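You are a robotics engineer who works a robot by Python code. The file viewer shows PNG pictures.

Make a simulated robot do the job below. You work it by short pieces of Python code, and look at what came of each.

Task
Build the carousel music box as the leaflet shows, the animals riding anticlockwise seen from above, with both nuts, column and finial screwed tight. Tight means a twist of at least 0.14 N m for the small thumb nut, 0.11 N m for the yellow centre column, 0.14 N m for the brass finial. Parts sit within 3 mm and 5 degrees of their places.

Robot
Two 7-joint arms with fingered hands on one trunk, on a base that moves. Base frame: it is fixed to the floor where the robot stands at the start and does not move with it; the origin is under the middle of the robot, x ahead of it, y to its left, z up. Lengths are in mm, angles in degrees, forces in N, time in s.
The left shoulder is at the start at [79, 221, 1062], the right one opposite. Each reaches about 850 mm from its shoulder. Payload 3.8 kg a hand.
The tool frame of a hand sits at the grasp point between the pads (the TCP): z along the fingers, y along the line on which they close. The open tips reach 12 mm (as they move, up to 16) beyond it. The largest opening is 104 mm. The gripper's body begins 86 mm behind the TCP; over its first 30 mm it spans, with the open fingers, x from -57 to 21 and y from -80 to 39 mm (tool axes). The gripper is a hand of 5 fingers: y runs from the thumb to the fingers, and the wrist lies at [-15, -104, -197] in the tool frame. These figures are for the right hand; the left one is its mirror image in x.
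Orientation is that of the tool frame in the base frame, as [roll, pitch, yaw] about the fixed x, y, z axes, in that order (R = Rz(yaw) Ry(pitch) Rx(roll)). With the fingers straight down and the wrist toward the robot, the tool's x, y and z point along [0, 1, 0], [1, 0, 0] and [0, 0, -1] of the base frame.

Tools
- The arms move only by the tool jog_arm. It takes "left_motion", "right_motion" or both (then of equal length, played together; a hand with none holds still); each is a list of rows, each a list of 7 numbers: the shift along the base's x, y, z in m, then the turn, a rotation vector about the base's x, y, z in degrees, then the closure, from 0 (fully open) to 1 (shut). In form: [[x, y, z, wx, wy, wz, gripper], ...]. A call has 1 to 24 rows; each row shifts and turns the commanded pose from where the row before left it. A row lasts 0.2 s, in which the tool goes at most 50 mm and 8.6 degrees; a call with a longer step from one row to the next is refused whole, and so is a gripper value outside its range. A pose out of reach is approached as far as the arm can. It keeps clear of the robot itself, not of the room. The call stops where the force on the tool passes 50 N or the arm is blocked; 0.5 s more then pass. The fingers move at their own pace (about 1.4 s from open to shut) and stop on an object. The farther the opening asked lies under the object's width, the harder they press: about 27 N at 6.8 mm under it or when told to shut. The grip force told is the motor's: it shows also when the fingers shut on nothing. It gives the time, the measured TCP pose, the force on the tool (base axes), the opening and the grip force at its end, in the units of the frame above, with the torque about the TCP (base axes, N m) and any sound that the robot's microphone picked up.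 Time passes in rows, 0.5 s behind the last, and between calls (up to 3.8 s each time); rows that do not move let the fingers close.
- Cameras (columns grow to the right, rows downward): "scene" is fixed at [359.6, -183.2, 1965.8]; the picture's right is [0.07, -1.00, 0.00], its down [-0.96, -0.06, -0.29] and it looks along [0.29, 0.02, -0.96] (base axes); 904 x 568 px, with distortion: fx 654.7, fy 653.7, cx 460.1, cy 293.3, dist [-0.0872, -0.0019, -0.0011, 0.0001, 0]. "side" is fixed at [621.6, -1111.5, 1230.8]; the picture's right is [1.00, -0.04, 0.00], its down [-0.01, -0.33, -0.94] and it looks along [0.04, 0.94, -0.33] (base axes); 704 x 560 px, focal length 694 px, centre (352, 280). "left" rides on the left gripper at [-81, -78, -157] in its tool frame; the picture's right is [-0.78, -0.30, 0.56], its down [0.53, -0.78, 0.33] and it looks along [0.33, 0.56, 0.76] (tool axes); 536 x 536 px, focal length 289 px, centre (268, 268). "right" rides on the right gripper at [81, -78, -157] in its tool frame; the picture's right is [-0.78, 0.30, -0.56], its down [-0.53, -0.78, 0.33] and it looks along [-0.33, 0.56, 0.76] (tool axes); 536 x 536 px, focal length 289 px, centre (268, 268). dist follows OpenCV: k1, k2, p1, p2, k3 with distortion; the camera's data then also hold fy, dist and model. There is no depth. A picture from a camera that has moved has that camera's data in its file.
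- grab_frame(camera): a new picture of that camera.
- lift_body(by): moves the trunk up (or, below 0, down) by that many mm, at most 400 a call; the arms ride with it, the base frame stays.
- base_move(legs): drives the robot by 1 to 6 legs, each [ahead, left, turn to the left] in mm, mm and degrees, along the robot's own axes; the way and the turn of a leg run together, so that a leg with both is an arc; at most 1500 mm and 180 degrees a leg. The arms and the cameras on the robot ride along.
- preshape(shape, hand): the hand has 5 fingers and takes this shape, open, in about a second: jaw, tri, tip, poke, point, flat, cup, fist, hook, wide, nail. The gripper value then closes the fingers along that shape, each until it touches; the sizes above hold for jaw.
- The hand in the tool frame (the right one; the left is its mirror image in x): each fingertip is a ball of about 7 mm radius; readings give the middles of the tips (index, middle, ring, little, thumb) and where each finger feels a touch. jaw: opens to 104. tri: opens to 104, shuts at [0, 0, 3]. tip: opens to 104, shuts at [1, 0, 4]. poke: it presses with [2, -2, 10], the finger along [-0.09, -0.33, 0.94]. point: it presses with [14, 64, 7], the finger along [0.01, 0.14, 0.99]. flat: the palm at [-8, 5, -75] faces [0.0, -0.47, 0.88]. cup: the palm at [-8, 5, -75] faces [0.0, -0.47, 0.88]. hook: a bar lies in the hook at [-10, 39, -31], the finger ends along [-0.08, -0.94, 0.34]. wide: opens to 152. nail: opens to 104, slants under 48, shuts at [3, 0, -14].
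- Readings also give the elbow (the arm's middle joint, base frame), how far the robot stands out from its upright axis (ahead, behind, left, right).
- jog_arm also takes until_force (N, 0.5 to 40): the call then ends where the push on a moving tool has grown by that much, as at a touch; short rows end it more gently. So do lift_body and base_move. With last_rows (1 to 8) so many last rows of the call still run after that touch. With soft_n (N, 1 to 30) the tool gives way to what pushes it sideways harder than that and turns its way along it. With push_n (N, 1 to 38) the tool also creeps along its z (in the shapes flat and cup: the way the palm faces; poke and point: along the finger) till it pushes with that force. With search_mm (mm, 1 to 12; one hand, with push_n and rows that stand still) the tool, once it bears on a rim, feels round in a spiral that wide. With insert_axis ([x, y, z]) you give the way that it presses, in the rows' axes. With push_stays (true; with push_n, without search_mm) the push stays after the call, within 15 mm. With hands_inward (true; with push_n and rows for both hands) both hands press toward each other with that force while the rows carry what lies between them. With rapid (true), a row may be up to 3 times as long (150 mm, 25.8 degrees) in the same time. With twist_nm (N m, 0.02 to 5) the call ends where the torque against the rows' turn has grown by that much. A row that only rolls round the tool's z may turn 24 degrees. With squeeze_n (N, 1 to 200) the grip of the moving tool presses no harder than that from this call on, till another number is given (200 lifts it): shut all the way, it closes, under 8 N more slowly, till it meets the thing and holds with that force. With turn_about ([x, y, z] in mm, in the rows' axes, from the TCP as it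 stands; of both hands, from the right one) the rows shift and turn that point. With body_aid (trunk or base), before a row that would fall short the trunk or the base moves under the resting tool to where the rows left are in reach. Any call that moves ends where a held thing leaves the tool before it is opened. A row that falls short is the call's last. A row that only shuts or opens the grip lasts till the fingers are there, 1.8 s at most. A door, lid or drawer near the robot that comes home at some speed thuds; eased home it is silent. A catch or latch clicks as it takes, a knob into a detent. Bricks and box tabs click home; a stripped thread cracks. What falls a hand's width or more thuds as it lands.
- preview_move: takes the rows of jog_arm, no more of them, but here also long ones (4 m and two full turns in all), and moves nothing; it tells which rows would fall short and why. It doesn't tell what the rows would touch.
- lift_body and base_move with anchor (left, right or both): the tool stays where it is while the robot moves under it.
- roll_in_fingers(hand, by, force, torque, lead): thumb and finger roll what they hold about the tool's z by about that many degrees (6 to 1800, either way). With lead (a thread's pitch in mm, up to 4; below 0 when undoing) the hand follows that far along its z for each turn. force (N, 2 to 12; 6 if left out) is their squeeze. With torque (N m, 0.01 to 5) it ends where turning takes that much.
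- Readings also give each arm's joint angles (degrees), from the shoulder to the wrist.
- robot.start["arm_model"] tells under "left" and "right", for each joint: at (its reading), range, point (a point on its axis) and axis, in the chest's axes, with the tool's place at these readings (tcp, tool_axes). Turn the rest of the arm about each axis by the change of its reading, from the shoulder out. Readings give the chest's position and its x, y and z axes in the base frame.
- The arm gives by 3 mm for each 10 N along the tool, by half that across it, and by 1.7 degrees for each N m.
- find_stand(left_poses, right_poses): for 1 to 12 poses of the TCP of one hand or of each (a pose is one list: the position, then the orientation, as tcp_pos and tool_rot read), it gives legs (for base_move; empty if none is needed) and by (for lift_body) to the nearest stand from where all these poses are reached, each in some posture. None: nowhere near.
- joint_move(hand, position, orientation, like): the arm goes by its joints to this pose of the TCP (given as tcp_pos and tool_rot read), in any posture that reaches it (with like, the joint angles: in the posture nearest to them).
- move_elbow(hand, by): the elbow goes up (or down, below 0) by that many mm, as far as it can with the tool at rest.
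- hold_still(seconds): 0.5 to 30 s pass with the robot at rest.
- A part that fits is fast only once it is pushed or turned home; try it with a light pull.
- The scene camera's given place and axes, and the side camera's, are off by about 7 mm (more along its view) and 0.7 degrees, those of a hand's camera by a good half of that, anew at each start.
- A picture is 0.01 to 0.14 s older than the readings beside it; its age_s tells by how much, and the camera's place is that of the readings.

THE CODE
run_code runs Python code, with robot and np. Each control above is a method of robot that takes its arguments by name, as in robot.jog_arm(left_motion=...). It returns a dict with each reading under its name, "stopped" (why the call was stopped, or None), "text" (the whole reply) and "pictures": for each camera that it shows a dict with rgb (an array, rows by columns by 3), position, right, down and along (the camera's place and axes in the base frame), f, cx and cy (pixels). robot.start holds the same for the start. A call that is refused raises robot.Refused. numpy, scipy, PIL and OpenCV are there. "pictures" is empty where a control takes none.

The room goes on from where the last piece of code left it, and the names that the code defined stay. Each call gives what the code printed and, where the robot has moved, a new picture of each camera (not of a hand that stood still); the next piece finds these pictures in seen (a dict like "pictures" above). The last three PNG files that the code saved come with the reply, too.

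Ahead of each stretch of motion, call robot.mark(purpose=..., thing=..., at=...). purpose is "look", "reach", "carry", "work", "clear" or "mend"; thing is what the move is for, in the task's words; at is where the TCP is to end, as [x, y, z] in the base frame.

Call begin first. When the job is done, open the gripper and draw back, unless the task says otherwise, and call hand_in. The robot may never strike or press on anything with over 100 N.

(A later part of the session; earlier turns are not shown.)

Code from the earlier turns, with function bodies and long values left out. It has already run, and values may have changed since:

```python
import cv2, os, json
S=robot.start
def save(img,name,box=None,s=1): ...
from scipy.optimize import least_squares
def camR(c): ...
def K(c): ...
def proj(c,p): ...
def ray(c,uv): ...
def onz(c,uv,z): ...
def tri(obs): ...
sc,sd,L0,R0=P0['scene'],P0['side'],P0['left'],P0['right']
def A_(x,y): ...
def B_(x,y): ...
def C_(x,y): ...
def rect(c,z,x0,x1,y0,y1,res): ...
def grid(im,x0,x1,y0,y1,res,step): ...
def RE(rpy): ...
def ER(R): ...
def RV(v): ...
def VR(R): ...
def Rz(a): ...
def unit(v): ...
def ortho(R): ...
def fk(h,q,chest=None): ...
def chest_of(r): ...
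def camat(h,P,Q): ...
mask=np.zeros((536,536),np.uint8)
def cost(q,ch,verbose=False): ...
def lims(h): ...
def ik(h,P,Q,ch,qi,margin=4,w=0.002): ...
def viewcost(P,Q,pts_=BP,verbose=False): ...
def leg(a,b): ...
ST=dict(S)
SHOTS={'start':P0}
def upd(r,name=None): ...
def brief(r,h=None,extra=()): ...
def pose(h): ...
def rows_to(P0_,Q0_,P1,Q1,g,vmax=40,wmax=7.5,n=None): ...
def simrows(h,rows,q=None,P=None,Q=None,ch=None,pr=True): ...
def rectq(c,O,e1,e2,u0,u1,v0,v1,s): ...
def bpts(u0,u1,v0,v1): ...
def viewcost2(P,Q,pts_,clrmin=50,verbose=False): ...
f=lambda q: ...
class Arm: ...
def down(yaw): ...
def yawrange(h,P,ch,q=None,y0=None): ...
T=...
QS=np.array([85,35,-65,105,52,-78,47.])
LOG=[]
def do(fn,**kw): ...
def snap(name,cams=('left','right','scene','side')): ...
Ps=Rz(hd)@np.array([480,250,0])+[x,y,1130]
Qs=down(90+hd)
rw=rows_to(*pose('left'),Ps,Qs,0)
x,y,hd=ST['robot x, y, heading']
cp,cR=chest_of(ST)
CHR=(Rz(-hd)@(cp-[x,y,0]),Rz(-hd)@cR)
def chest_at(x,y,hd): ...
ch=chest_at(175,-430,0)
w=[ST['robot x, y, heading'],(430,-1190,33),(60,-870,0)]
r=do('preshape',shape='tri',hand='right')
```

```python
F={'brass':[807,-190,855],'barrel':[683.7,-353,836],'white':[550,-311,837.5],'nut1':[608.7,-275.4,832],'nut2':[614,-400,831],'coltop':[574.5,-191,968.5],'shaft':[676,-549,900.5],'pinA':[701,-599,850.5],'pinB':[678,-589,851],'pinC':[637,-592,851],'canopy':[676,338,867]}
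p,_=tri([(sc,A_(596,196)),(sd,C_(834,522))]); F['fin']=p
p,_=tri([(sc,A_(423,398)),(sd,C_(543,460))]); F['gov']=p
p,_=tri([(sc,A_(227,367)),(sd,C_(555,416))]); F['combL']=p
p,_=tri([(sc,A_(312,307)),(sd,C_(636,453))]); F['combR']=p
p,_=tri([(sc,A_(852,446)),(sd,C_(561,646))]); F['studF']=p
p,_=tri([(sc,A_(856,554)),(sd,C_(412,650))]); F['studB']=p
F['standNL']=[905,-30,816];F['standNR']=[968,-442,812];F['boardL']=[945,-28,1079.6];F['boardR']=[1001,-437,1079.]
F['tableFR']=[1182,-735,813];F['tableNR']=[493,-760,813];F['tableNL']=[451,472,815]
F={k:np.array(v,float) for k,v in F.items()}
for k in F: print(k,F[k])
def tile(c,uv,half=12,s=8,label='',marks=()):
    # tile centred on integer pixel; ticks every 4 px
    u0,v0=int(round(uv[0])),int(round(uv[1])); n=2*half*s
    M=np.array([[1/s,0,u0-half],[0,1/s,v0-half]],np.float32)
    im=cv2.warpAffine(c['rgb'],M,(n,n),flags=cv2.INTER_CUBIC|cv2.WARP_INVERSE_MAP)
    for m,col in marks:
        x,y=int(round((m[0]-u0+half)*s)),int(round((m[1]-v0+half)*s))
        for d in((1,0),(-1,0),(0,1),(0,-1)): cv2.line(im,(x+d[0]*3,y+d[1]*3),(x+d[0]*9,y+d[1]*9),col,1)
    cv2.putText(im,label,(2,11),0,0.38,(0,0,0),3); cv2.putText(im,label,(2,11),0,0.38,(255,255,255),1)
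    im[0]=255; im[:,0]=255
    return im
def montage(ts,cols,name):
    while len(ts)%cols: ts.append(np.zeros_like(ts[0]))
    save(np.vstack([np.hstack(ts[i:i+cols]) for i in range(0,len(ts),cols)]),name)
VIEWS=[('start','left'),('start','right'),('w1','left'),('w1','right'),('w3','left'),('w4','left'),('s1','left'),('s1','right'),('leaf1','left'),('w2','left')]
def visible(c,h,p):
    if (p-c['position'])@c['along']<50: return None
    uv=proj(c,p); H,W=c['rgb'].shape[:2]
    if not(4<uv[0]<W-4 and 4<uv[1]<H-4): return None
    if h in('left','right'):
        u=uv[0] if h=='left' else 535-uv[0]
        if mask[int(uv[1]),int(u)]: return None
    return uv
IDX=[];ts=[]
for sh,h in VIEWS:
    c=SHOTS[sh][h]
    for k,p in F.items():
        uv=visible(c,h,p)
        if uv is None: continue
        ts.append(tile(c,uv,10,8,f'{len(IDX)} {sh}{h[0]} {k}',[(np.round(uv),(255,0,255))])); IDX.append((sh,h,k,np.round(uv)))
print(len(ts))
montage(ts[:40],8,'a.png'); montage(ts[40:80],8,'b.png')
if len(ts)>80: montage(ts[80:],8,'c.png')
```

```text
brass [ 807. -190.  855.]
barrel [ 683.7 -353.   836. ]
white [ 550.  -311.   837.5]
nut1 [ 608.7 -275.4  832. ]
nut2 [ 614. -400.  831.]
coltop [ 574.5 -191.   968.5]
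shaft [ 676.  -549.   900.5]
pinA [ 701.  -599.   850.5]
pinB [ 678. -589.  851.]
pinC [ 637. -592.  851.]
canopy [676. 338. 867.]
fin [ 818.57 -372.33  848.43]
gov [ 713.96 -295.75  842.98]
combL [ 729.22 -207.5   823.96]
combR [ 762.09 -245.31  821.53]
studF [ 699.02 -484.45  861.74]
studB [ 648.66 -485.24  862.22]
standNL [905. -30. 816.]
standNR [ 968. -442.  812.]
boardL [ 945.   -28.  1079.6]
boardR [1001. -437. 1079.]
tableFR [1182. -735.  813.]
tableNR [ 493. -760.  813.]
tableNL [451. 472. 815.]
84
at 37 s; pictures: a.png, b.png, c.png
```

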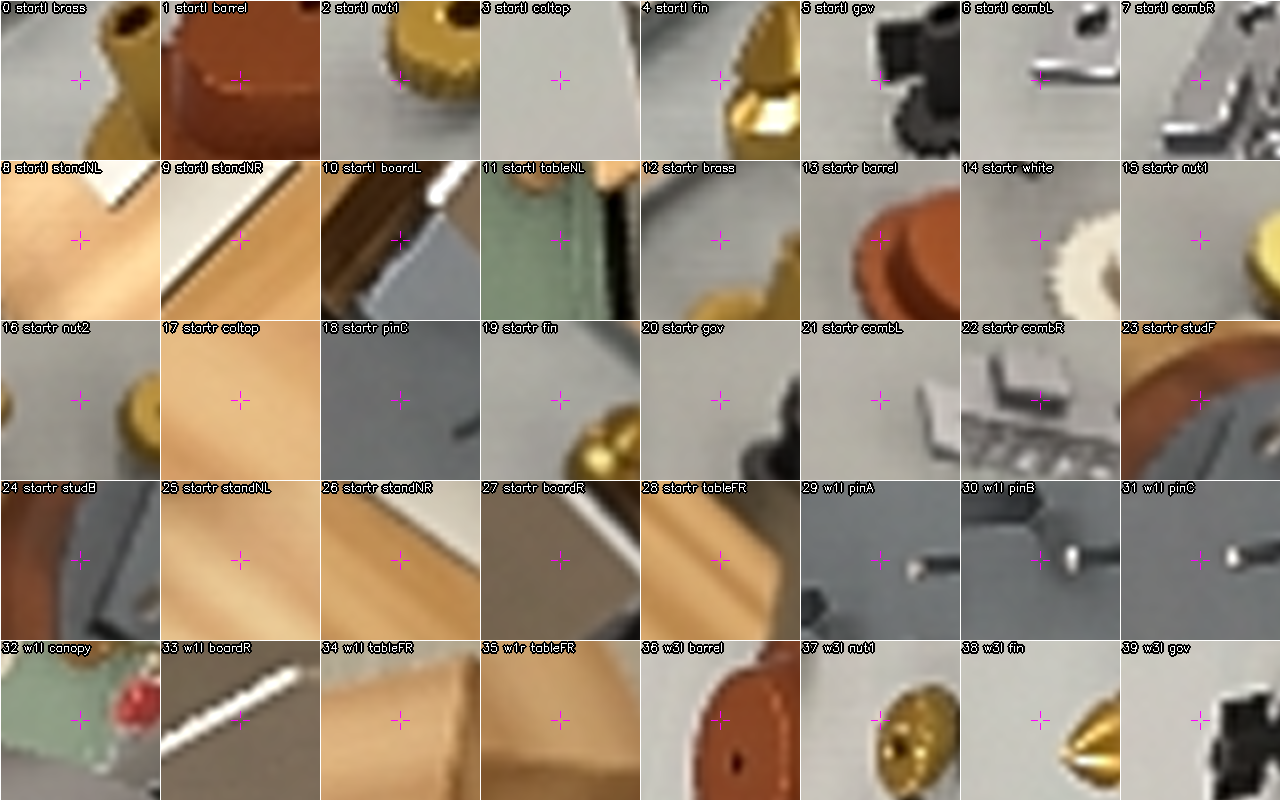

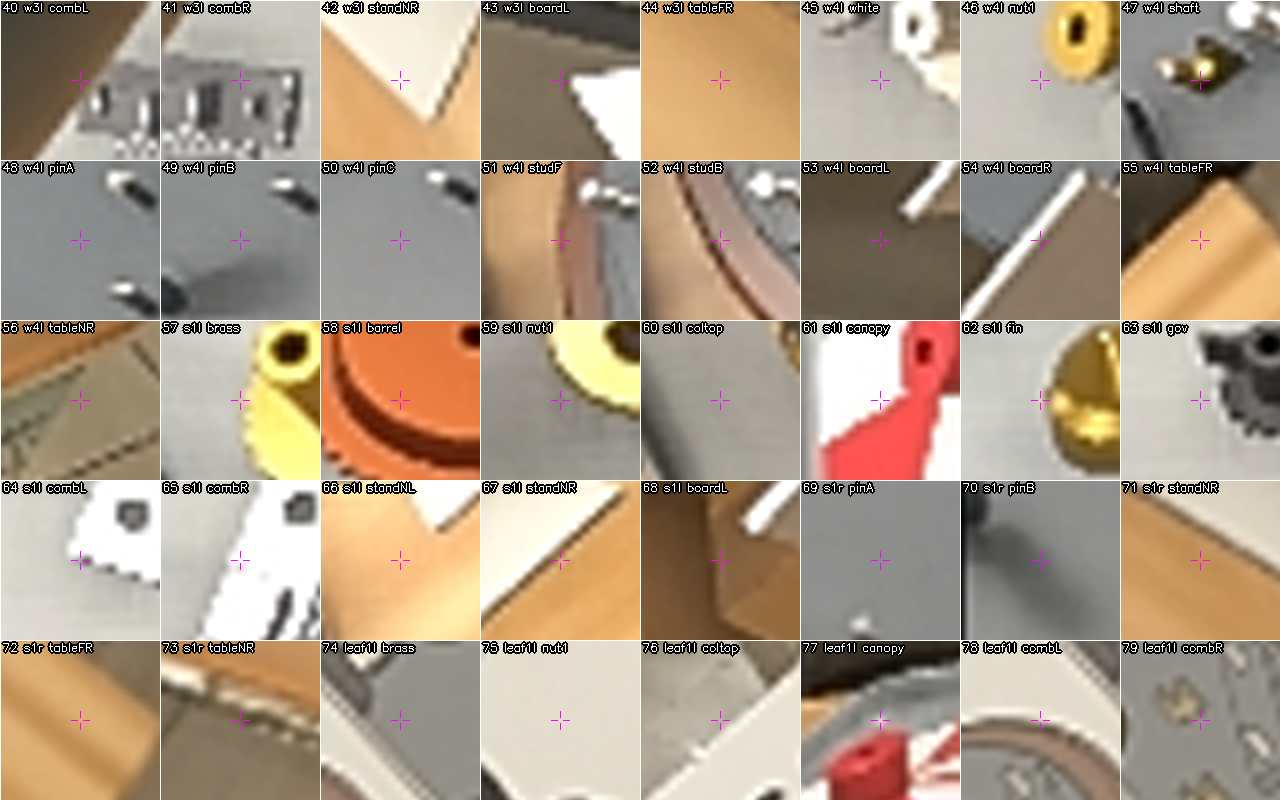

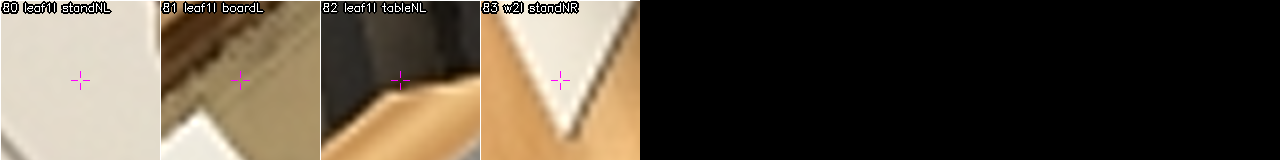

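```python
OBS={}
def addm(idx,i,x,y,cols=8,half=10,s=8,sig=0.5):
    sh,h,k,uv=idx[i]; n=2*half*s
    OBS[(sh,h,k)]=(uv+np.array([x%n-n/2,y%n-n/2])/s,sig)
for i,(x,y) in {0:(128,20),2:(463,12),5:(944,14),6:(1092,21),7:(1257,17),8:(112,206),10:(433,205),28:(780,566),29:(915,570),30:(1072,558),31:(1232,557),33:(297,674),34:(472,656),36:(737,762),37:(897,745),38:(1062,754),
40:(102,101),41:(258,106),42:(428,122),43:(573,80),45:(912,27),46:(1078,30),47:(1241,14),48:(117,180),49:(280,186),50:(437,178),51:(588,190),52:(760,184),53:(908,212),54:(1082,174),55:(1226,178),57:(290,346),58:(473,334),59:(628,340),61:(923,350),62:(1103,333),63:(1268,345),64:(132,515),65:(300,508),66:(439,531),68:(750,528),77:(866,750),81:(200,108),83:(567,140)}.items(): addm(IDX,i,x,y)
for k,(x,y) in dict(brass=(310,193),barrel=(394,392),white=(277,466),nut1=(273,395),nut2=(401,474),coltop=(156,222),combL=(275,272),combR=(329,283),standNL=(206,67),standNR=(542,304)).items():
    OBS[('start','right',k)]=(np.array([(x+.5)/2-.5,(y+.5)/2-.5]),0.7)
pts2={'coltop':(A_(179,626),C_(219,119)),'brass':(A_(200,183),C_(715,338)),'barrel':(A_(547,474),C_(483,537)),'white':(A_(445,761),C_(159,495)),
'nut1':(A_(367,627),C_(298,468)),'nut2':(A_(647,632),C_(310,610)),'shaft':(A_(1027,481),C_(512,645)),'pinA':(A_(1098,464),C_(610,881)),'pinB':(A_(1078,511),C_(527,860)),'pinC':(A_(1089,600),C_(390,871)),
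'canopy':(B_(285,635),C_(398,50)),'boardL':((385,96),(535,138)),'standNL':((399,192),(499,297)),'standNR':((611,177),(641,429)),'tableNL':((100,406),(254,225)),'fin':(A_(596,196),C_(834,522)),'gov':(A_(423,398),C_(543,460)),'combL':(A_(227,367),C_(555,416)),'combR':(A_(312,307),C_(636,453)),'studF':(A_(852,446),C_(561,646)),'studB':(A_(856,554),C_(412,650))}
for k,(a,b) in pts2.items():
    OBS[('start','scene',k)]=(np.array(a,float),0.6); OBS[('start','side',k)]=(np.array(b,float),0.6)
for k,a in dict(boardR=(645,78),tableFR=(750,91)).items(): OBS[('start','scene',k)]=(np.array(a,float),1)
CAL={h:np.zeros(6) for h in('left','right','scene','side')}; DS={}
def applyc(c,d,ds=None):
    R=camR(c); pos=np.array(c['position'],float)+R.T@d[:3]; R=RV(d[3:])@R
    if ds is not None: pos=pos+ds[:3]; R=R@RV(ds[3:]).T
    o=dict(c); o.update(position=pos,right=R[0],down=R[1],along=R[2]); return o
def cam(sh,h): return applyc(SHOTS[sh][h],CAL[h],DS.get((sh,h)))
def BA(sp=0.6,sr=0.1,verbose=True,extra=None):
    keys=sorted({k[2] for k in OBS}); views=sorted({k[:2] for k in OBS}); hv=[v for v in views if v[1] in('left','right')]
    cams=['left','right','scene','side']
    x0=np.r_[np.concatenate([CAL[h] for h in cams]),np.concatenate([DS.get(v,np.zeros(6)) for v in hv]),np.concatenate([F[k] for k in keys])]
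    by={v:[k for k in OBS if k[:2]==v] for v in views}; ki={k:i for i,k in enumerate(keys)}
    F0=np.array([F[k] for k in keys])
    def un(x): return {h:x[6*i:6*i+6] for i,h in enumerate(cams)},{v:x[24+6*i:30+6*i] for i,v in enumerate(hv)},x[24+6*len(hv):].reshape(-1,3)
    def f(x,det=False):
        C,D,P=un(x); o=[];dd={}
        for v in views:
            c=applyc(SHOTS[v[0]][v[1]],C[v[1]],D.get(v)); ks=by[v]
            e=np.atleast_2d(proj(c,P[[ki[k[2]] for k in ks]]))-np.array([OBS[k][0] for k in ks])
            if det: dd.update(zip(ks,e))
            e=e/np.array([OBS[k][1] for k in ks])[:,None]; n=np.linalg.norm(e,axis=1,keepdims=True); e=e*np.sqrt(2*(np.sqrt(1+n*n/2)-1)*2/np.maximum(n*n,1e-12))
            o.append(e.ravel())
        if det: return dd
        for h in cams: o.append(C[h]/(np.array([2.5,2.5,3.5,.3,.3,.3]) if h in('left','right') else np.array([4.5,4.5,7,.5,.5,.5])))
        for v in hv: o.append(D[v]/np.array([sp]*3+[sr]*3))
        o.append((P-F0).ravel()/300)
        if extra: o.append(extra(C,D,{k:P[i] for k,i in ki.items()}))
        return np.concatenate(o)
    r=least_squares(f,x0,max_nfev=25); C,D,P=un(r.x)
    CAL.update(C); DS.update(D); F.update({k:P[i] for k,i in ki.items()})
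    cov=np.linalg.inv(r.jac.T@r.jac); sg=np.sqrt(np.diag(cov)); sC,sD,sP=un(sg)
    dd=f(r.x,True)
    if verbose:
        for h in cams: print(h,C[h],'+-',sC[h])
        print('rms',np.sqrt(np.mean([e@e for e in dd.values()])).round(2),'big',[(k,e.round(1)) for k,e in dd.items() if np.linalg.norm(e)>1.3])
        if verbose>1:
            for v in hv: print(v,D[v])
        for k,i in ki.items(): print(k,P[i],sP[i])
    return dd
BA(verbose=2);
```

```text
left [-0.15 -1.35 -4.4  -0.06  0.23  0.06] +- [1.44 1.4  1.74 0.1  0.11 0.08]
right [-3.97 -1.02  1.33 -0.07  0.13  0.15] +- [1.84 1.72 2.16 0.17 0.16 0.17]
scene [ 1.22 -0.78 -7.74 -0.37 -0.63  0.07] +- [3.02 3.33 2.74 0.17 0.15 0.09]
side [ 1.76  1.21 -1.04  0.03 -0.03  0.16] +- [1.97 2.55 2.26 0.14 0.11 0.16]
rms 0.49 big [(('start', 'scene', 'fin'), array([ 0.7, -2. ])), (('start', 'side', 'standNL'), array([-1.3,  0.7]))]
('leaf1', 'left') [ 0.03 -0.04 -0.23 -0.01 -0.04 -0.01]
('s1', 'left') [ 0.37 -0.27  0.23 -0.   -0.09  0.03]
('start', 'left') [-0.07  0.01  0.13  0.01 -0.02  0.  ]
('start', 'right') [-0.    0.2  -0.14  0.    0.01  0.02]
('w1', 'left') [-0.04  0.01  0.18  0.05  0.04 -0.01]
('w2', 'left') [ 0.11  0.2   0.04  0.05 -0.01 -0.07]
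('w3', 'left') [-0.15 -0.05 -0.24 -0.08 -0.02  0.05]
('w4', 'left') [-0.28 -0.02 -0.01 -0.    0.04  0.02]
barrel [ 687.97 -367.65  842.87] [1.29 0.94 2.22]
boardL [ 948.02  -36.94 1084.04] [1.09 0.79 2.32]
boardR [1011.86 -451.9  1083.88] [1.5  1.34 2.43]
brass [ 810.98 -204.29  861.69] [1.27 0.9  2.42]
canopy [681.59 325.38 868.64] [1.39 2.1  3.  ]
coltop [ 579.71 -204.13  971.26] [1.32 1.13 2.26]
combL [ 733.67 -221.33  828.98] [1.24 0.9  2.35]
combR [ 765.81 -260.11  828.05] [1.24 0.89 2.33]
fin [ 823.15 -387.45  857.18] [1.27 0.94 2.26]
gov [ 717.87 -310.    848.95] [1.27 0.91 2.29]
nut1 [ 613.6  -289.19  836.66] [1.27 0.93 2.24]
nut2 [ 618.81 -414.35  837.26] [1.41 1.21 2.24]
pinA [ 704.36 -614.39  860.42] [1.37 1.15 2.22]
pinB [ 681.85 -603.97  860.44] [1.37 1.15 2.22]
pinC [ 641.96 -607.2   860.26] [1.39 1.15 2.21]
shaft [ 680.21 -564.61  908.7 ] [1.34 1.17 2.19]
standNL [908.57 -43.7  821.18] [1.52 1.11 2.76]
standNR [ 969.55 -457.09  821.83] [1.36 1.06 2.36]
studB [ 653.22 -500.37  869.81] [1.35 1.18 2.23]
studF [ 703.33 -499.13  869.72] [1.34 1.19 2.25]
tableFR [1195.41 -753.57  819.89] [2.07 1.32 3.02]
tableNL [457.05 458.12 816.71] [1.97 3.17 3.84]
white [ 555.48 -325.69  842.77] [1.35 1.15 2.27]
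at 37 s; pictures: none, as the robot has not moved
```

```python
def vert(c,p,w=35,z0=815,z1=875,s=6,label='',gridc=True):
    p=np.array(p,float); d=p-c['position']; d[2]=0; d=unit(d); e=np.array([d[1],-d[0],0])
    im=rectq(c,np.array([p[0],p[1],0.]),e,np.array([0,0,-1.]),-w,w,-z1,-z0,s).copy()
    if gridc:
        for z in range(int(np.ceil(z0/5)*5),int(z1),5):
            y=int(round((z1-z)*s)); L=14 if z%10==0 else 7
            cv2.line(im,(0,y),(L,y),(255,0,255),1); cv2.line(im,(int(w*s)-2,y),(int(w*s)+2,y),(255,0,255),1)
            if z%10==0: cv2.putText(im,str(z),(16,y+4),0,0.35,(255,0,255),1)
        for u in range(-int(w)//5*5,int(w),5):
            x=int(round((u+w)*s)); cv2.line(im,(x,im.shape[0]-(14 if u%10==0 else 7)),(x,im.shape[0]),(255,0,255),1)
    cv2.putText(im,label,(50,12),0,0.45,(0,0,0),3); cv2.putText(im,label,(50,12),0,0.45,(255,255,255),1)
    return im
def top(c,p,z,w=35,s=6,label='',marks=()):
    im=rectq(c,np.array([p[0],p[1],z]),np.array([0,-1.,0]),np.array([-1.,0,0]),-w,w,-w,w,s).copy(); n=im.shape[0]
    for u in range(-int(w)//5*5,int(w),5):
        x=int(round((u+w)*s)); L=14 if u%10==0 else 7
        cv2.line(im,(x,n-L),(x,n),(255,0,255),1); cv2.line(im,(0,x),(L,x),(255,0,255),1)
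    m=int(round(w*s))
    for d in((1,0),(-1,0),(0,1),(0,-1)): cv2.line(im,(m+d[0]*3,m+d[1]*3),(m+d[0]*9,m+d[1]*9),(255,0,255),1)
    for q,rad in marks: cv2.circle(im,(int(round((w-(q[1]-p[1]))*s*16)),int(round((w-(q[0]-p[0]))*s*16))),int(round(rad*s*16)),(0,255,255),1,cv2.LINE_AA,4)
    cv2.putText(im,label,(20,12),0,0.45,(0,0,0),3); cv2.putText(im,label,(20,12),0,0.45,(255,255,255),1)
    return im
cs=cam('w2','side')
montage([vert(cs,F[k],30,810,870,6,k) for k in('brass','barrel','white','gov','nut1','fin','combL','nut2')],4,'a.png')
save(np.hstack([vert(cs,F['shaft'],60,815,980,6,'shaft'),vert(cs,F['studB'],45,815,980,6,'studB'),vert(cs,F['coltop'],22,815,980,6,'col')]),'b.png')
cl=cam('s1','left')
montage([top(cl,F[k],F[k][2],30,6,k) for k in('brass','barrel','gov','nut1','fin')]+[top(cl,(F['combL']+F['combR'])/2,828.5,45,4,'comb'),top(cam('w4','left'),F['shaft'],843,90,2,'base'),top(cam('w4','left'),F['white'],843,30,6,'white')],4,'c.png')
```

```text
at 37 s; pictures: a.png, b.png, c.png
```

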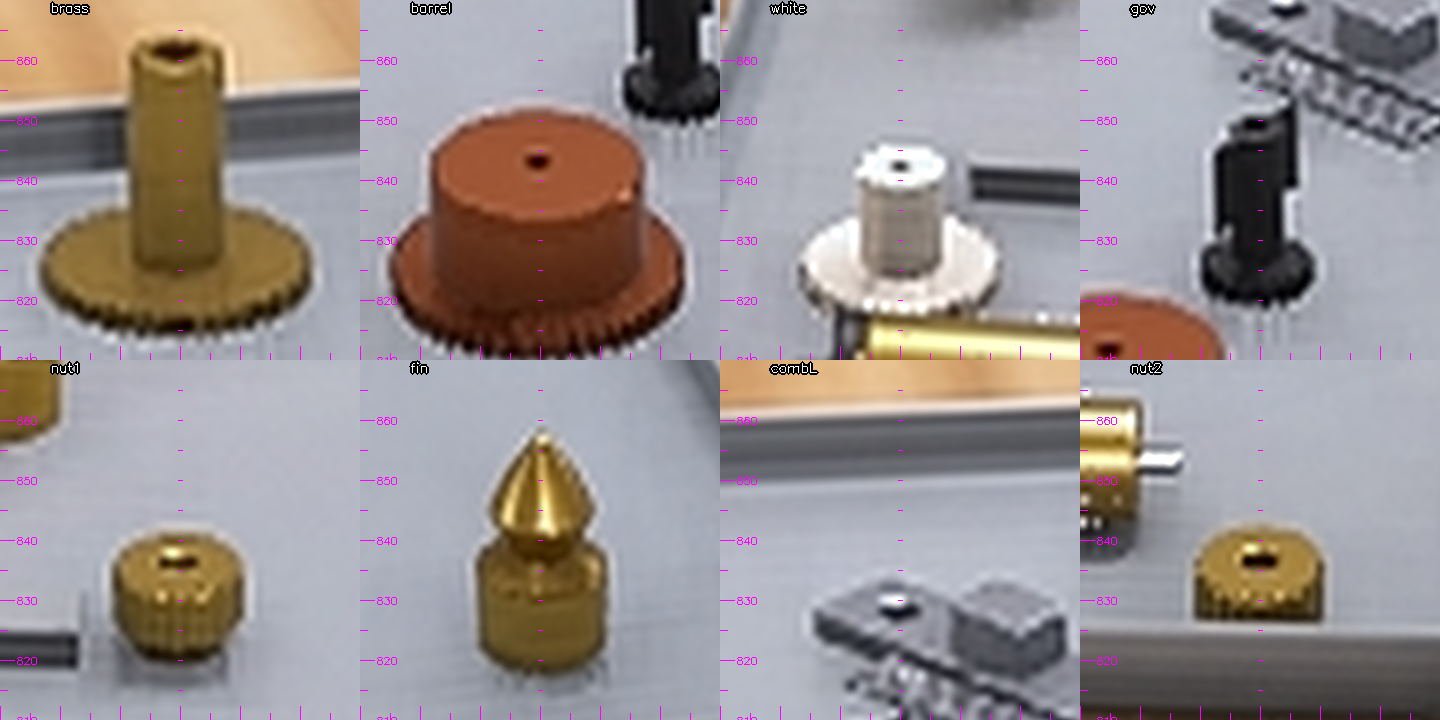

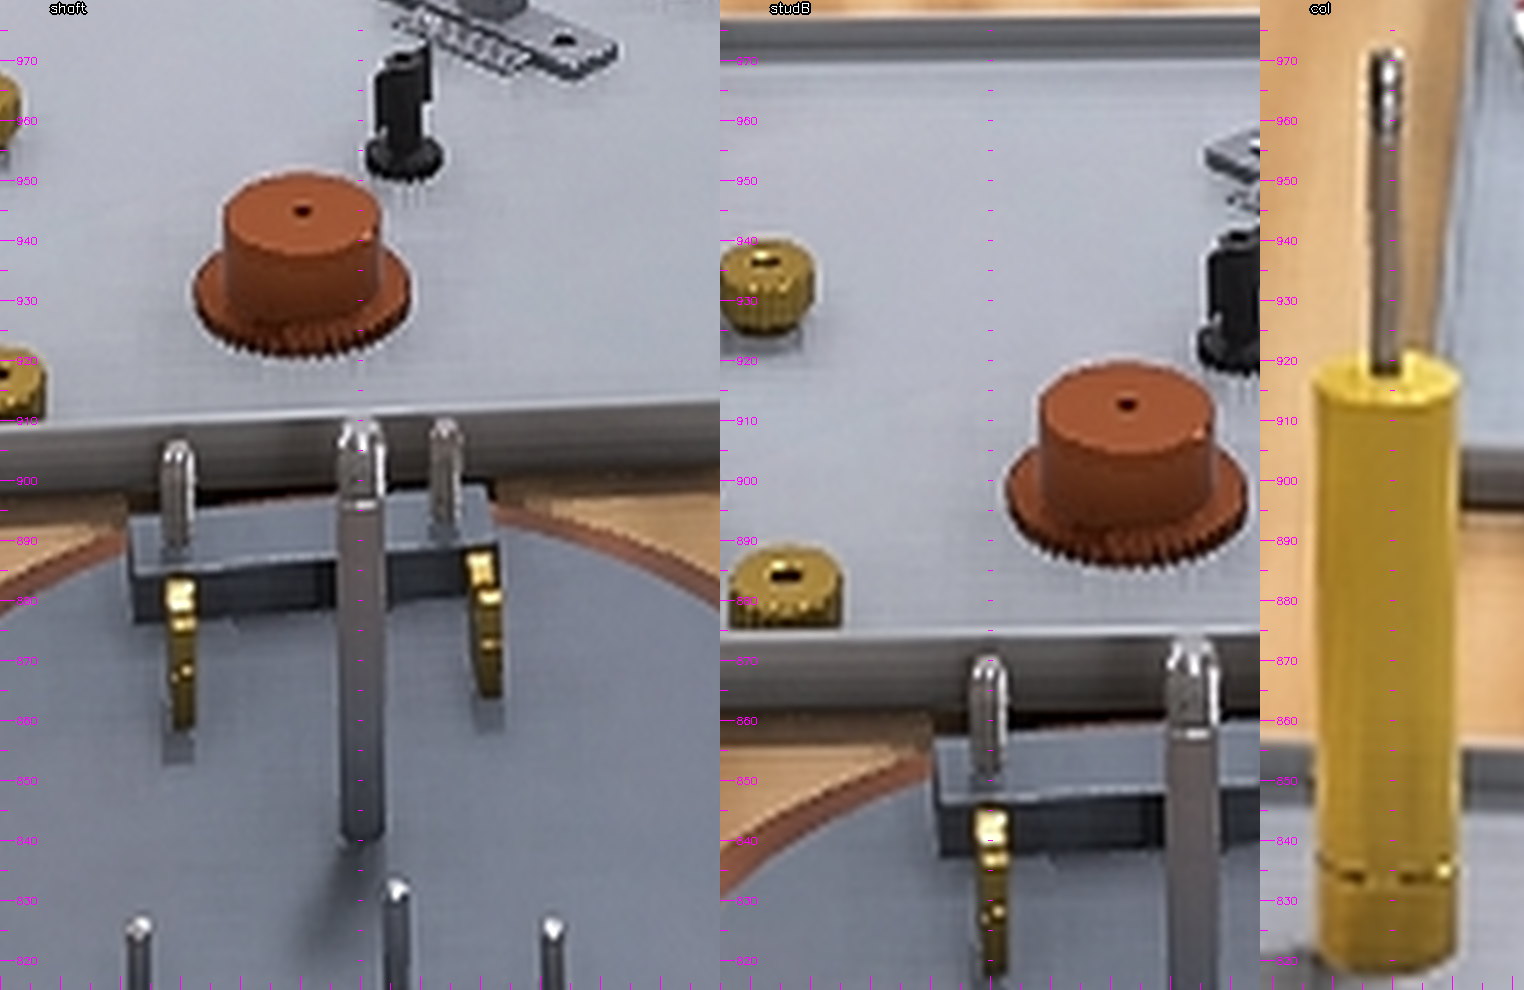

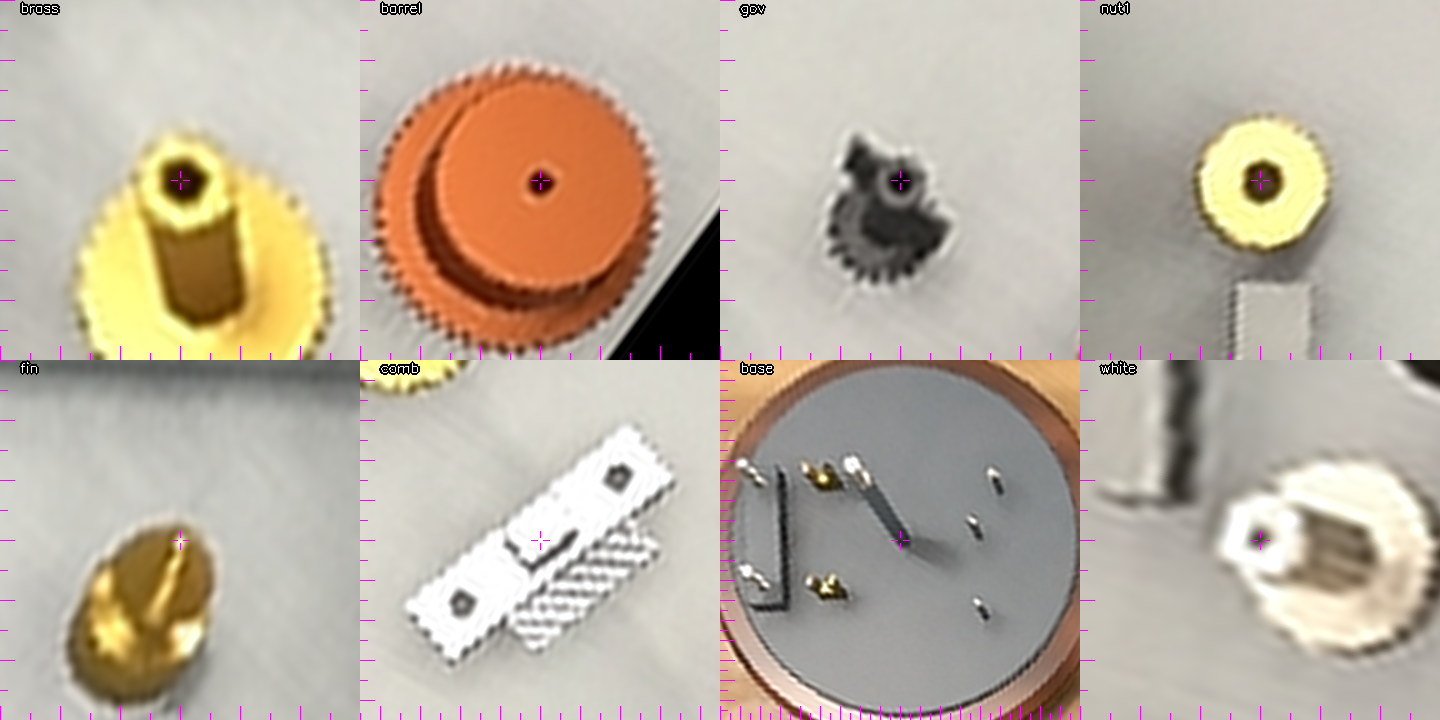

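```python
GR={'left':0.0,'right':0.0}
def gw(w): return float(np.clip(1-w/104.,0,1))
def plan(h,wps,Q1=None,g=None,v=40,acc=14,blend=45,rs=(0,1),gs=(0,.8),n=None,P0_=None,Q0_=None,rotvec=None,wmax=8.0):
    P,Q=pose(h)
    if P0_ is not None: P=np.array(P0_,float)
    if Q0_ is not None: Q=Q0_
    pts=[P]+[np.array(w,float) for w in wps]; dense=[P]
    for i in range(1,len(pts)-1):
        a,b,c=pts[i-1:i+2]; la,lc=np.linalg.norm(a-b),np.linalg.norm(c-b)
        ra=min(blend,la*(.6 if i==1 else .5)); rc=min(blend,lc*(.6 if i==len(pts)-2 else .5))
        p0=b+(a-b)/la*ra; p2=b+(c-b)/lc*rc
        dense+=[(1-t)**2*p0+2*t*(1-t)*b+t*t*p2 for t in np.linspace(0,1,15)]
    dense.append(pts[-1]); dense=np.array(dense); s=np.r_[0,np.cumsum(np.linalg.norm(np.diff(dense,axis=0),axis=1))]; L=max(s[-1],1e-6)
    w=np.array(rotvec,float) if rotvec is not None else (VR(Q1@Q.T) if Q1 is not None else np.zeros(3))
    g0=GR[h]; g1=g0 if g is None else g
    def prof(n):
        m=max(1,min(v/acc,(n+1)/2)); k=np.arange(1,n+1); sp=np.minimum(1,np.minimum(k,n+1-k)/m); return np.r_[0,np.cumsum(sp)]/sp.sum()
    nn=n or 1
    while True:
        f=prof(nn); fr=np.clip((f-rs[0])/(rs[1]-rs[0]),0,1)
        if n or (np.diff(f).max()*L<=min(v,acc*(nn+1)/2) and np.diff(fr).max()*np.linalg.norm(w)<=wmax): break
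        nn+=1
    X=np.stack([np.interp(f*L,s,dense[:,i]) for i in range(3)],1); fg=np.clip((f-gs[0])/(gs[1]-gs[0]),0,1)
    return [[*map(float,(X[i+1]-X[i])/1000),*map(float,w*(fr[i+1]-fr[i])),float(g0+(g1-g0)*fg[i+1])] for i in range(nn)]
def run(left=None,right=None,**kw):
    n=max(len(left or []),len(right or []))
    R={}
    for h,rw in(('left',left),('right',right)):
        if rw: R[h]=list(rw)+[[0,0,0,0,0,0,rw[-1][6]]]*(n-len(rw))
    for i in range(0,n,24):
        r=do('jog_arm',**{h+'_motion':R[h][i:i+24] for h in R},**kw)
        for h in R: GR[h]=R[h][min(i+23,n-1)][6]
        if r['stopped']: break
    for h in R: show(r,h)
    return r
STD=set(S.keys())|{"left joints allow a turn about the tool's z of","right joints allow a turn about the tool's z of"}
def show(r,h):
    print(f"t{r['time']} {h}",r[h+'_tcp_pos'],r[h+'_tool_rot'],'F',r[h+'_ft_force'],'M',r[h+'_moment'],'w',r[h+'_width'],'g',r[h+'_grasp_force'],'| stop:',r['stopped'])
    print('   tips',r[h+'_fingertips'],'q',r[h+'_joint angles'],'elb',r[h+'_elbow'])
    for k,v in r.items():
        if k not in STD: print('   *',k,':',v)
def prev(left=None,right=None):
    kw={}
    if left: kw['left_motion']=left[:24]
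    if right: kw['right_motion']=right[:24]
    t=robot.preview_move(**kw)['text']; print(t.split('\n')[0] if t.startswith('every row') else t); return t.startswith('every row is in reach')
def mk(purpose,thing,at): robot.mark(purpose=purpose,thing=thing,at=[round(float(v),1) for v in at])
tg=np.array([*F['brass'][:2],892.])
mk('reach','brass centre gear',[*tg[:2],850])
r=do('preshape',shape='tri',hand='left')
rw=plan('left',[tg+[0,0,70],tg],down(85),gw(40)); print(len(rw))
if prev(left=rw): r=run(left=rw); snap('b0')
```

```text
10
every row is in reach
t40.3 left [810.6, -203.3, 890.0] [-179.9, 0.0, 85.3] F [1.4, 0.0, 0.4] M [0.01, 0.01, -0.01] w 38.5 g 0.0 | stop: None
   tips [[-8.4, 25.7, 4.1], [9.9, 24.8, 3.4], [25.3, -6.5, -56.0], [35.3, -8.3, -61.4], [0.2, -25.0, 1.5]] q [108.4, 43.2, -121.4, 84.7, 71.4, -39.6, 50.9] elb [444.4, -18.4, 1208.7]
at 40 s; pictures: scene, left, side
```

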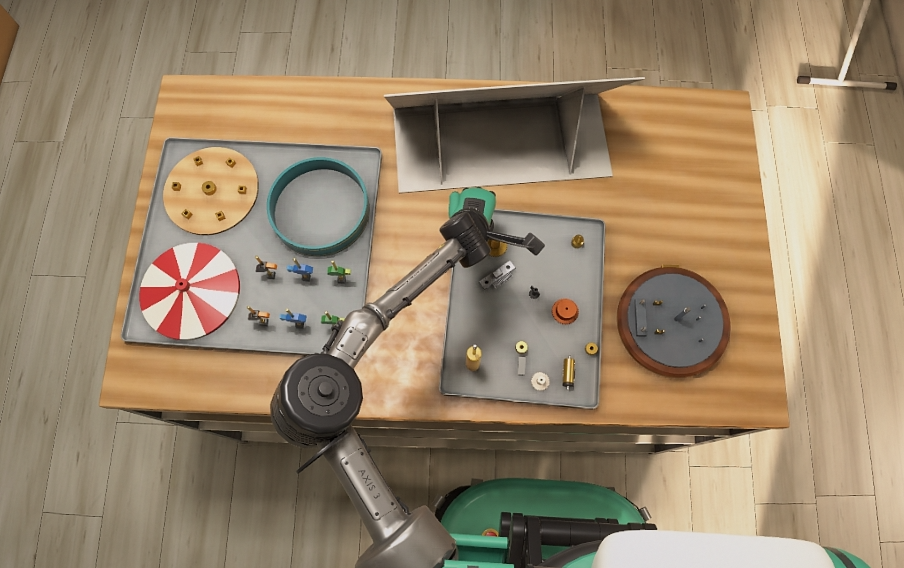

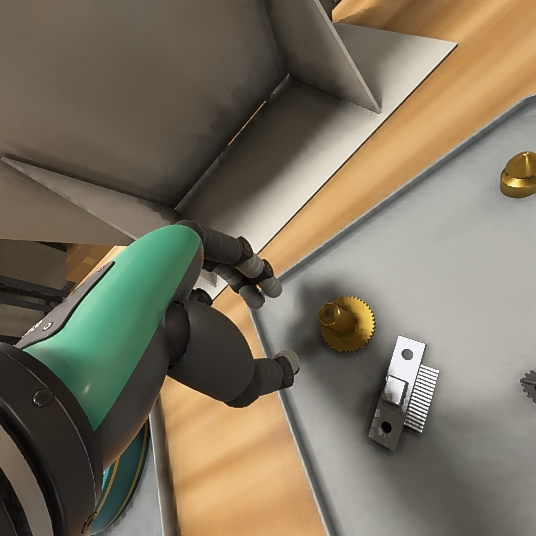

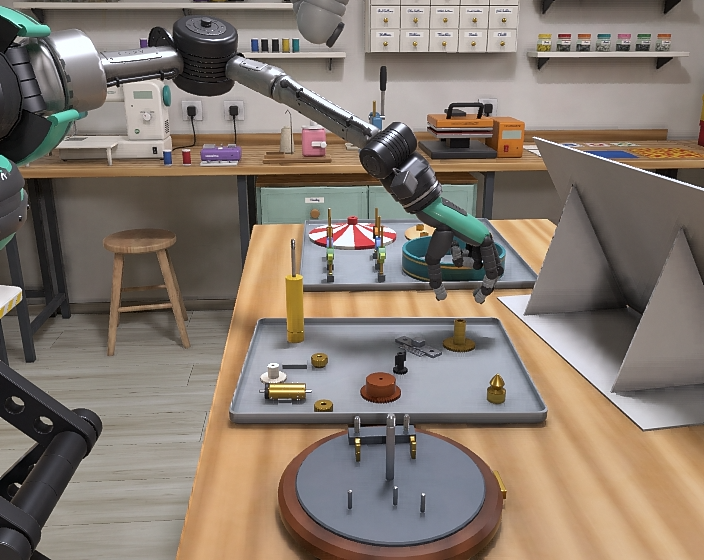

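```python
print(r['text'])
cl=cam('b0','left'); cs=cam('b0','side'); cn=cam('b0','scene')
a=SHOTS['s1']['side']['rgb'][200:560,220:560]; b=SHOTS['b0']['side']['rgb'][200:560,220:560]
save(np.hstack([a,b]),'a.png',None,2.2)
a=SHOTS['w4']['scene']['rgb'][190:420,430:750]; b=SHOTS['b0']['scene']['rgb'][190:420,430:750]
save(np.hstack([a,b]),'b.png',None,2.3)
montage([top(cl,F['brass']+[0,-25,0],861.7,45,6,'brass'),top(cl,(F['combL']+F['combR'])/2,828.5,45,6,'comb',[(F['combL'],3),(F['combR'],3)])],2,'c.png')
```

```text
time: 40.3
left_tcp_pos: [810.6, -203.3, 890.0]
left_tool_rot: [-179.9, 0.0, 85.3]
left_ft_force: [1.4, 0.0, 0.4]
left_moment: [0.01, 0.01, -0.01]
left_width: 38.5
left_grasp_force: 0.0
left_shape: tri
left_fingertips: [[-8.4, 25.7, 4.1], [9.9, 24.8, 3.4], [25.3, -6.5, -56.0], [35.3, -8.3, -61.4], [0.2, -25.0, 1.5]]
left_joint angles: [108.4, 43.2, -121.4, 84.7, 71.4, -39.6, 50.9]
left_elbow: [444.4, -18.4, 1208.7]
right_tcp_pos: [563.9, -871.3, 1239.6]
right_tool_rot: [179.8, 0.1, 90.0]
right_ft_force: [0.1, 0.3, -0.3]
right_moment: [-0.02, -0.02, 0.02]
right_width: 102.0
right_grasp_force: 0.0
right_shape: tri
right_fingertips: [[8.3, 57.7, 2.4], [-8.7, 59.0, 4.4], [-25.3, -8.5, -54.3], [-37.3, -8.0, -60.7], [0.5, -60.1, 1.6]]
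right_joint angles: [41.4, 94.2, 9.6, 102.7, 95.7, -96.2, 13.3]
right_elbow: [224.9, -933.8, 1210.5]
left joints allow a turn about the tool's z of: [80.0, -110.0]
trunk travel left (down, up): [-249.0, 207.0]
robot x, y, heading: [174.5, -420.5, -0.3]
stands out: [700.0, 353.0, 481.0, 572.0]
chest position: [177.1, -420.9, 1177.1]
chest axes: [[0.9935, -0.0031, -0.1142], [0.0031, 1.0, -0.0001], [0.1142, -0.0003, 0.9935]]
at 40 s; pictures: a.png, b.png, c.png
```

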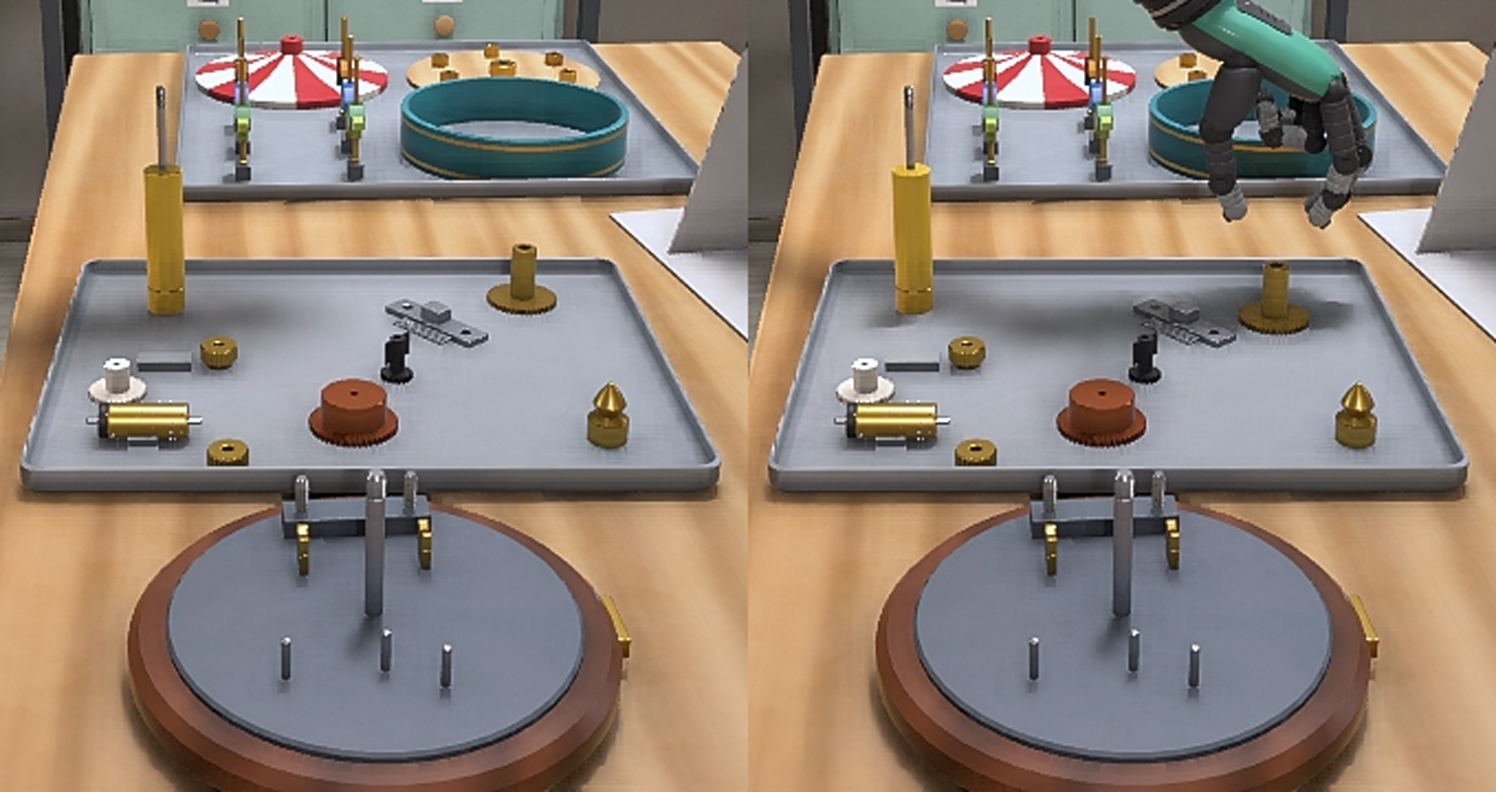

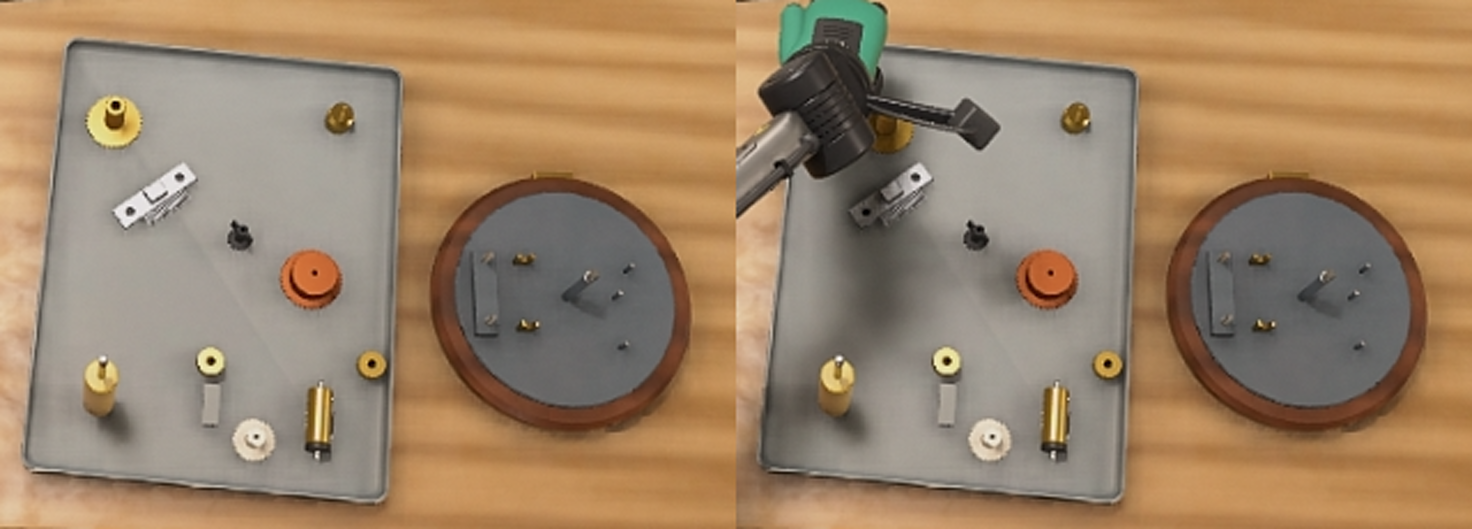

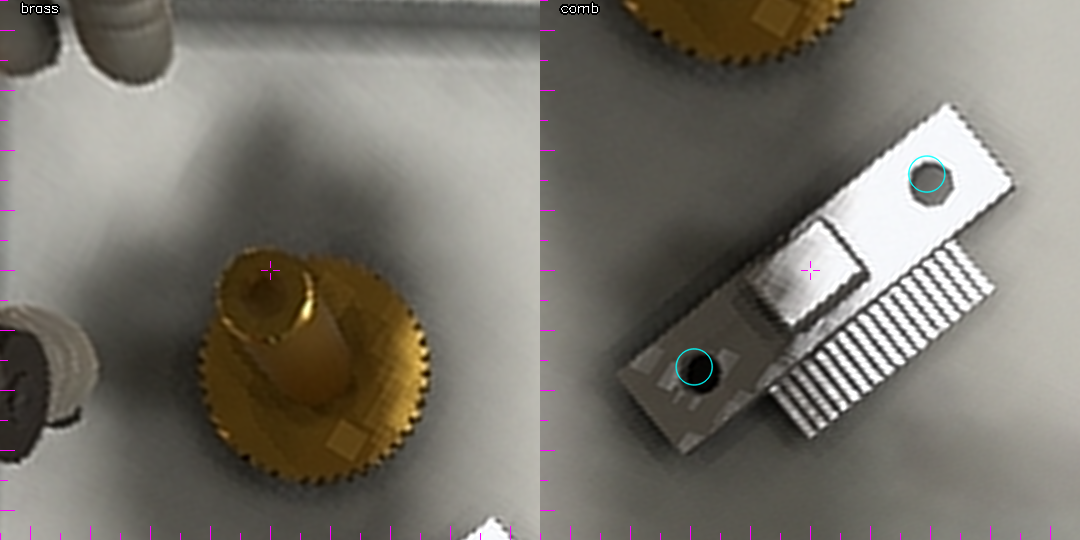

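```python
def addtop(sh,h,k,p,z,x,y,w,s,sig=0.4):
    n=2*w*s; q=np.array([p[0]-(y%n-n/2)/s,p[1]-(x%n-n/2)/s,z]); OBS[(sh,h,k)]=(proj(cam(sh,h),q),sig); return q
cm=(F['combL']+F['combR'])/2
addtop('b0','left','combL',cm,828.5,698,371,45,6); addtop('b0','left','combR',cm,828.5,931,184,45,6)
F['brass2']=addtop('b0','left','brass2',F['brass']+[0,-25,0],861.7,264,294,45,6); print(F['brass2'])
def tipsw(st,h):
    return np.array(st[h+'_tcp_pos'])+np.array(st[h+'_fingertips'])@RE(st[h+'_tool_rot']).T
def view(c,p,half=40,s=6,label='',circ=(),sph=(),pts=(),lines=()):
    uv=proj(c,p); u0,v0=int(round(uv[0])),int(round(uv[1])); im=tile(c,uv,half,s,f'{label} c=({u0},{v0})')
    def T(q): return np.round((np.atleast_2d(proj(c,q))-[u0-half,v0-half])*s*16).astype(np.int32)
    for q,rad in circ:
        a=np.linspace(0,2*np.pi,48); P=np.array(q)+rad*np.stack([np.cos(a),np.sin(a),0*a],1)
        for t in T(P): cv2.circle(im,tuple(map(int,t)),10,(0,255,255),-1,cv2.LINE_AA,4)
    for q,rad in sph:
        d=unit(np.array(q)-c['position']); e=unit(np.cross(d,[0.1,0.2,1])); f=np.cross(d,e); a=np.linspace(0,2*np.pi,36)
        for t in T(np.array(q)+rad*(np.cos(a)[:,None]*e+np.sin(a)[:,None]*f)): cv2.circle(im,tuple(map(int,t)),10,(255,255,0),-1,cv2.LINE_AA,4)
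    for q in pts:
        x,y=(T(q)[0]/16).round().astype(int)
        for d in((1,0),(-1,0),(0,1),(0,-1)): cv2.line(im,(x+d[0]*3,y+d[1]*3),(x+d[0]*9,y+d[1]*9),(255,0,255),1)
    for L in lines: cv2.polylines(im,[T(np.array(L))],False,(0,255,0),1,cv2.LINE_AA,4)
    return im
tw=tipsw(SHOTS['b0']['st'],'left'); P=np.array(SHOTS['b0']['st']['left_tcp_pos'])
montage([view(cl,P,60,6,'l',sph=[(t,7) for t in tw]),view(cs,P+[0,0,-20],60,6,'s',sph=[(t,7) for t in tw],circ=[(F['brass2'],8),(F['brass2']-[0,0,35],22.5)])],2,'a.png')
IDX=[];ts=[]
for sh,h,ks in [('b0','left',['fin','standNR']),('start','left',['barrel','coltop','fin']),('s1','left',['coltop','standNR']),('s1','right',['pinA','pinB','pinC','standNR','tableFR']),('w1','left',['shaft']),('w4','left',['coltop']),('start','right',['gov','fin','studF','studB','pinC','boardR','tableFR'])]:
    for k in ks:
        c=cam(sh,h); uv=proj(c,F[k]); ts.append(tile(c,uv,10,8,f'{len(IDX)} {sh}{h[0]} {k}',[(uv,(255,0,255))])); IDX.append((sh,h,k,np.round(uv)))
montage(ts,8,'b.png')
```

```text
[ 806.98 -228.29  861.7 ]
at 40 s; pictures: a.png, b.png
```

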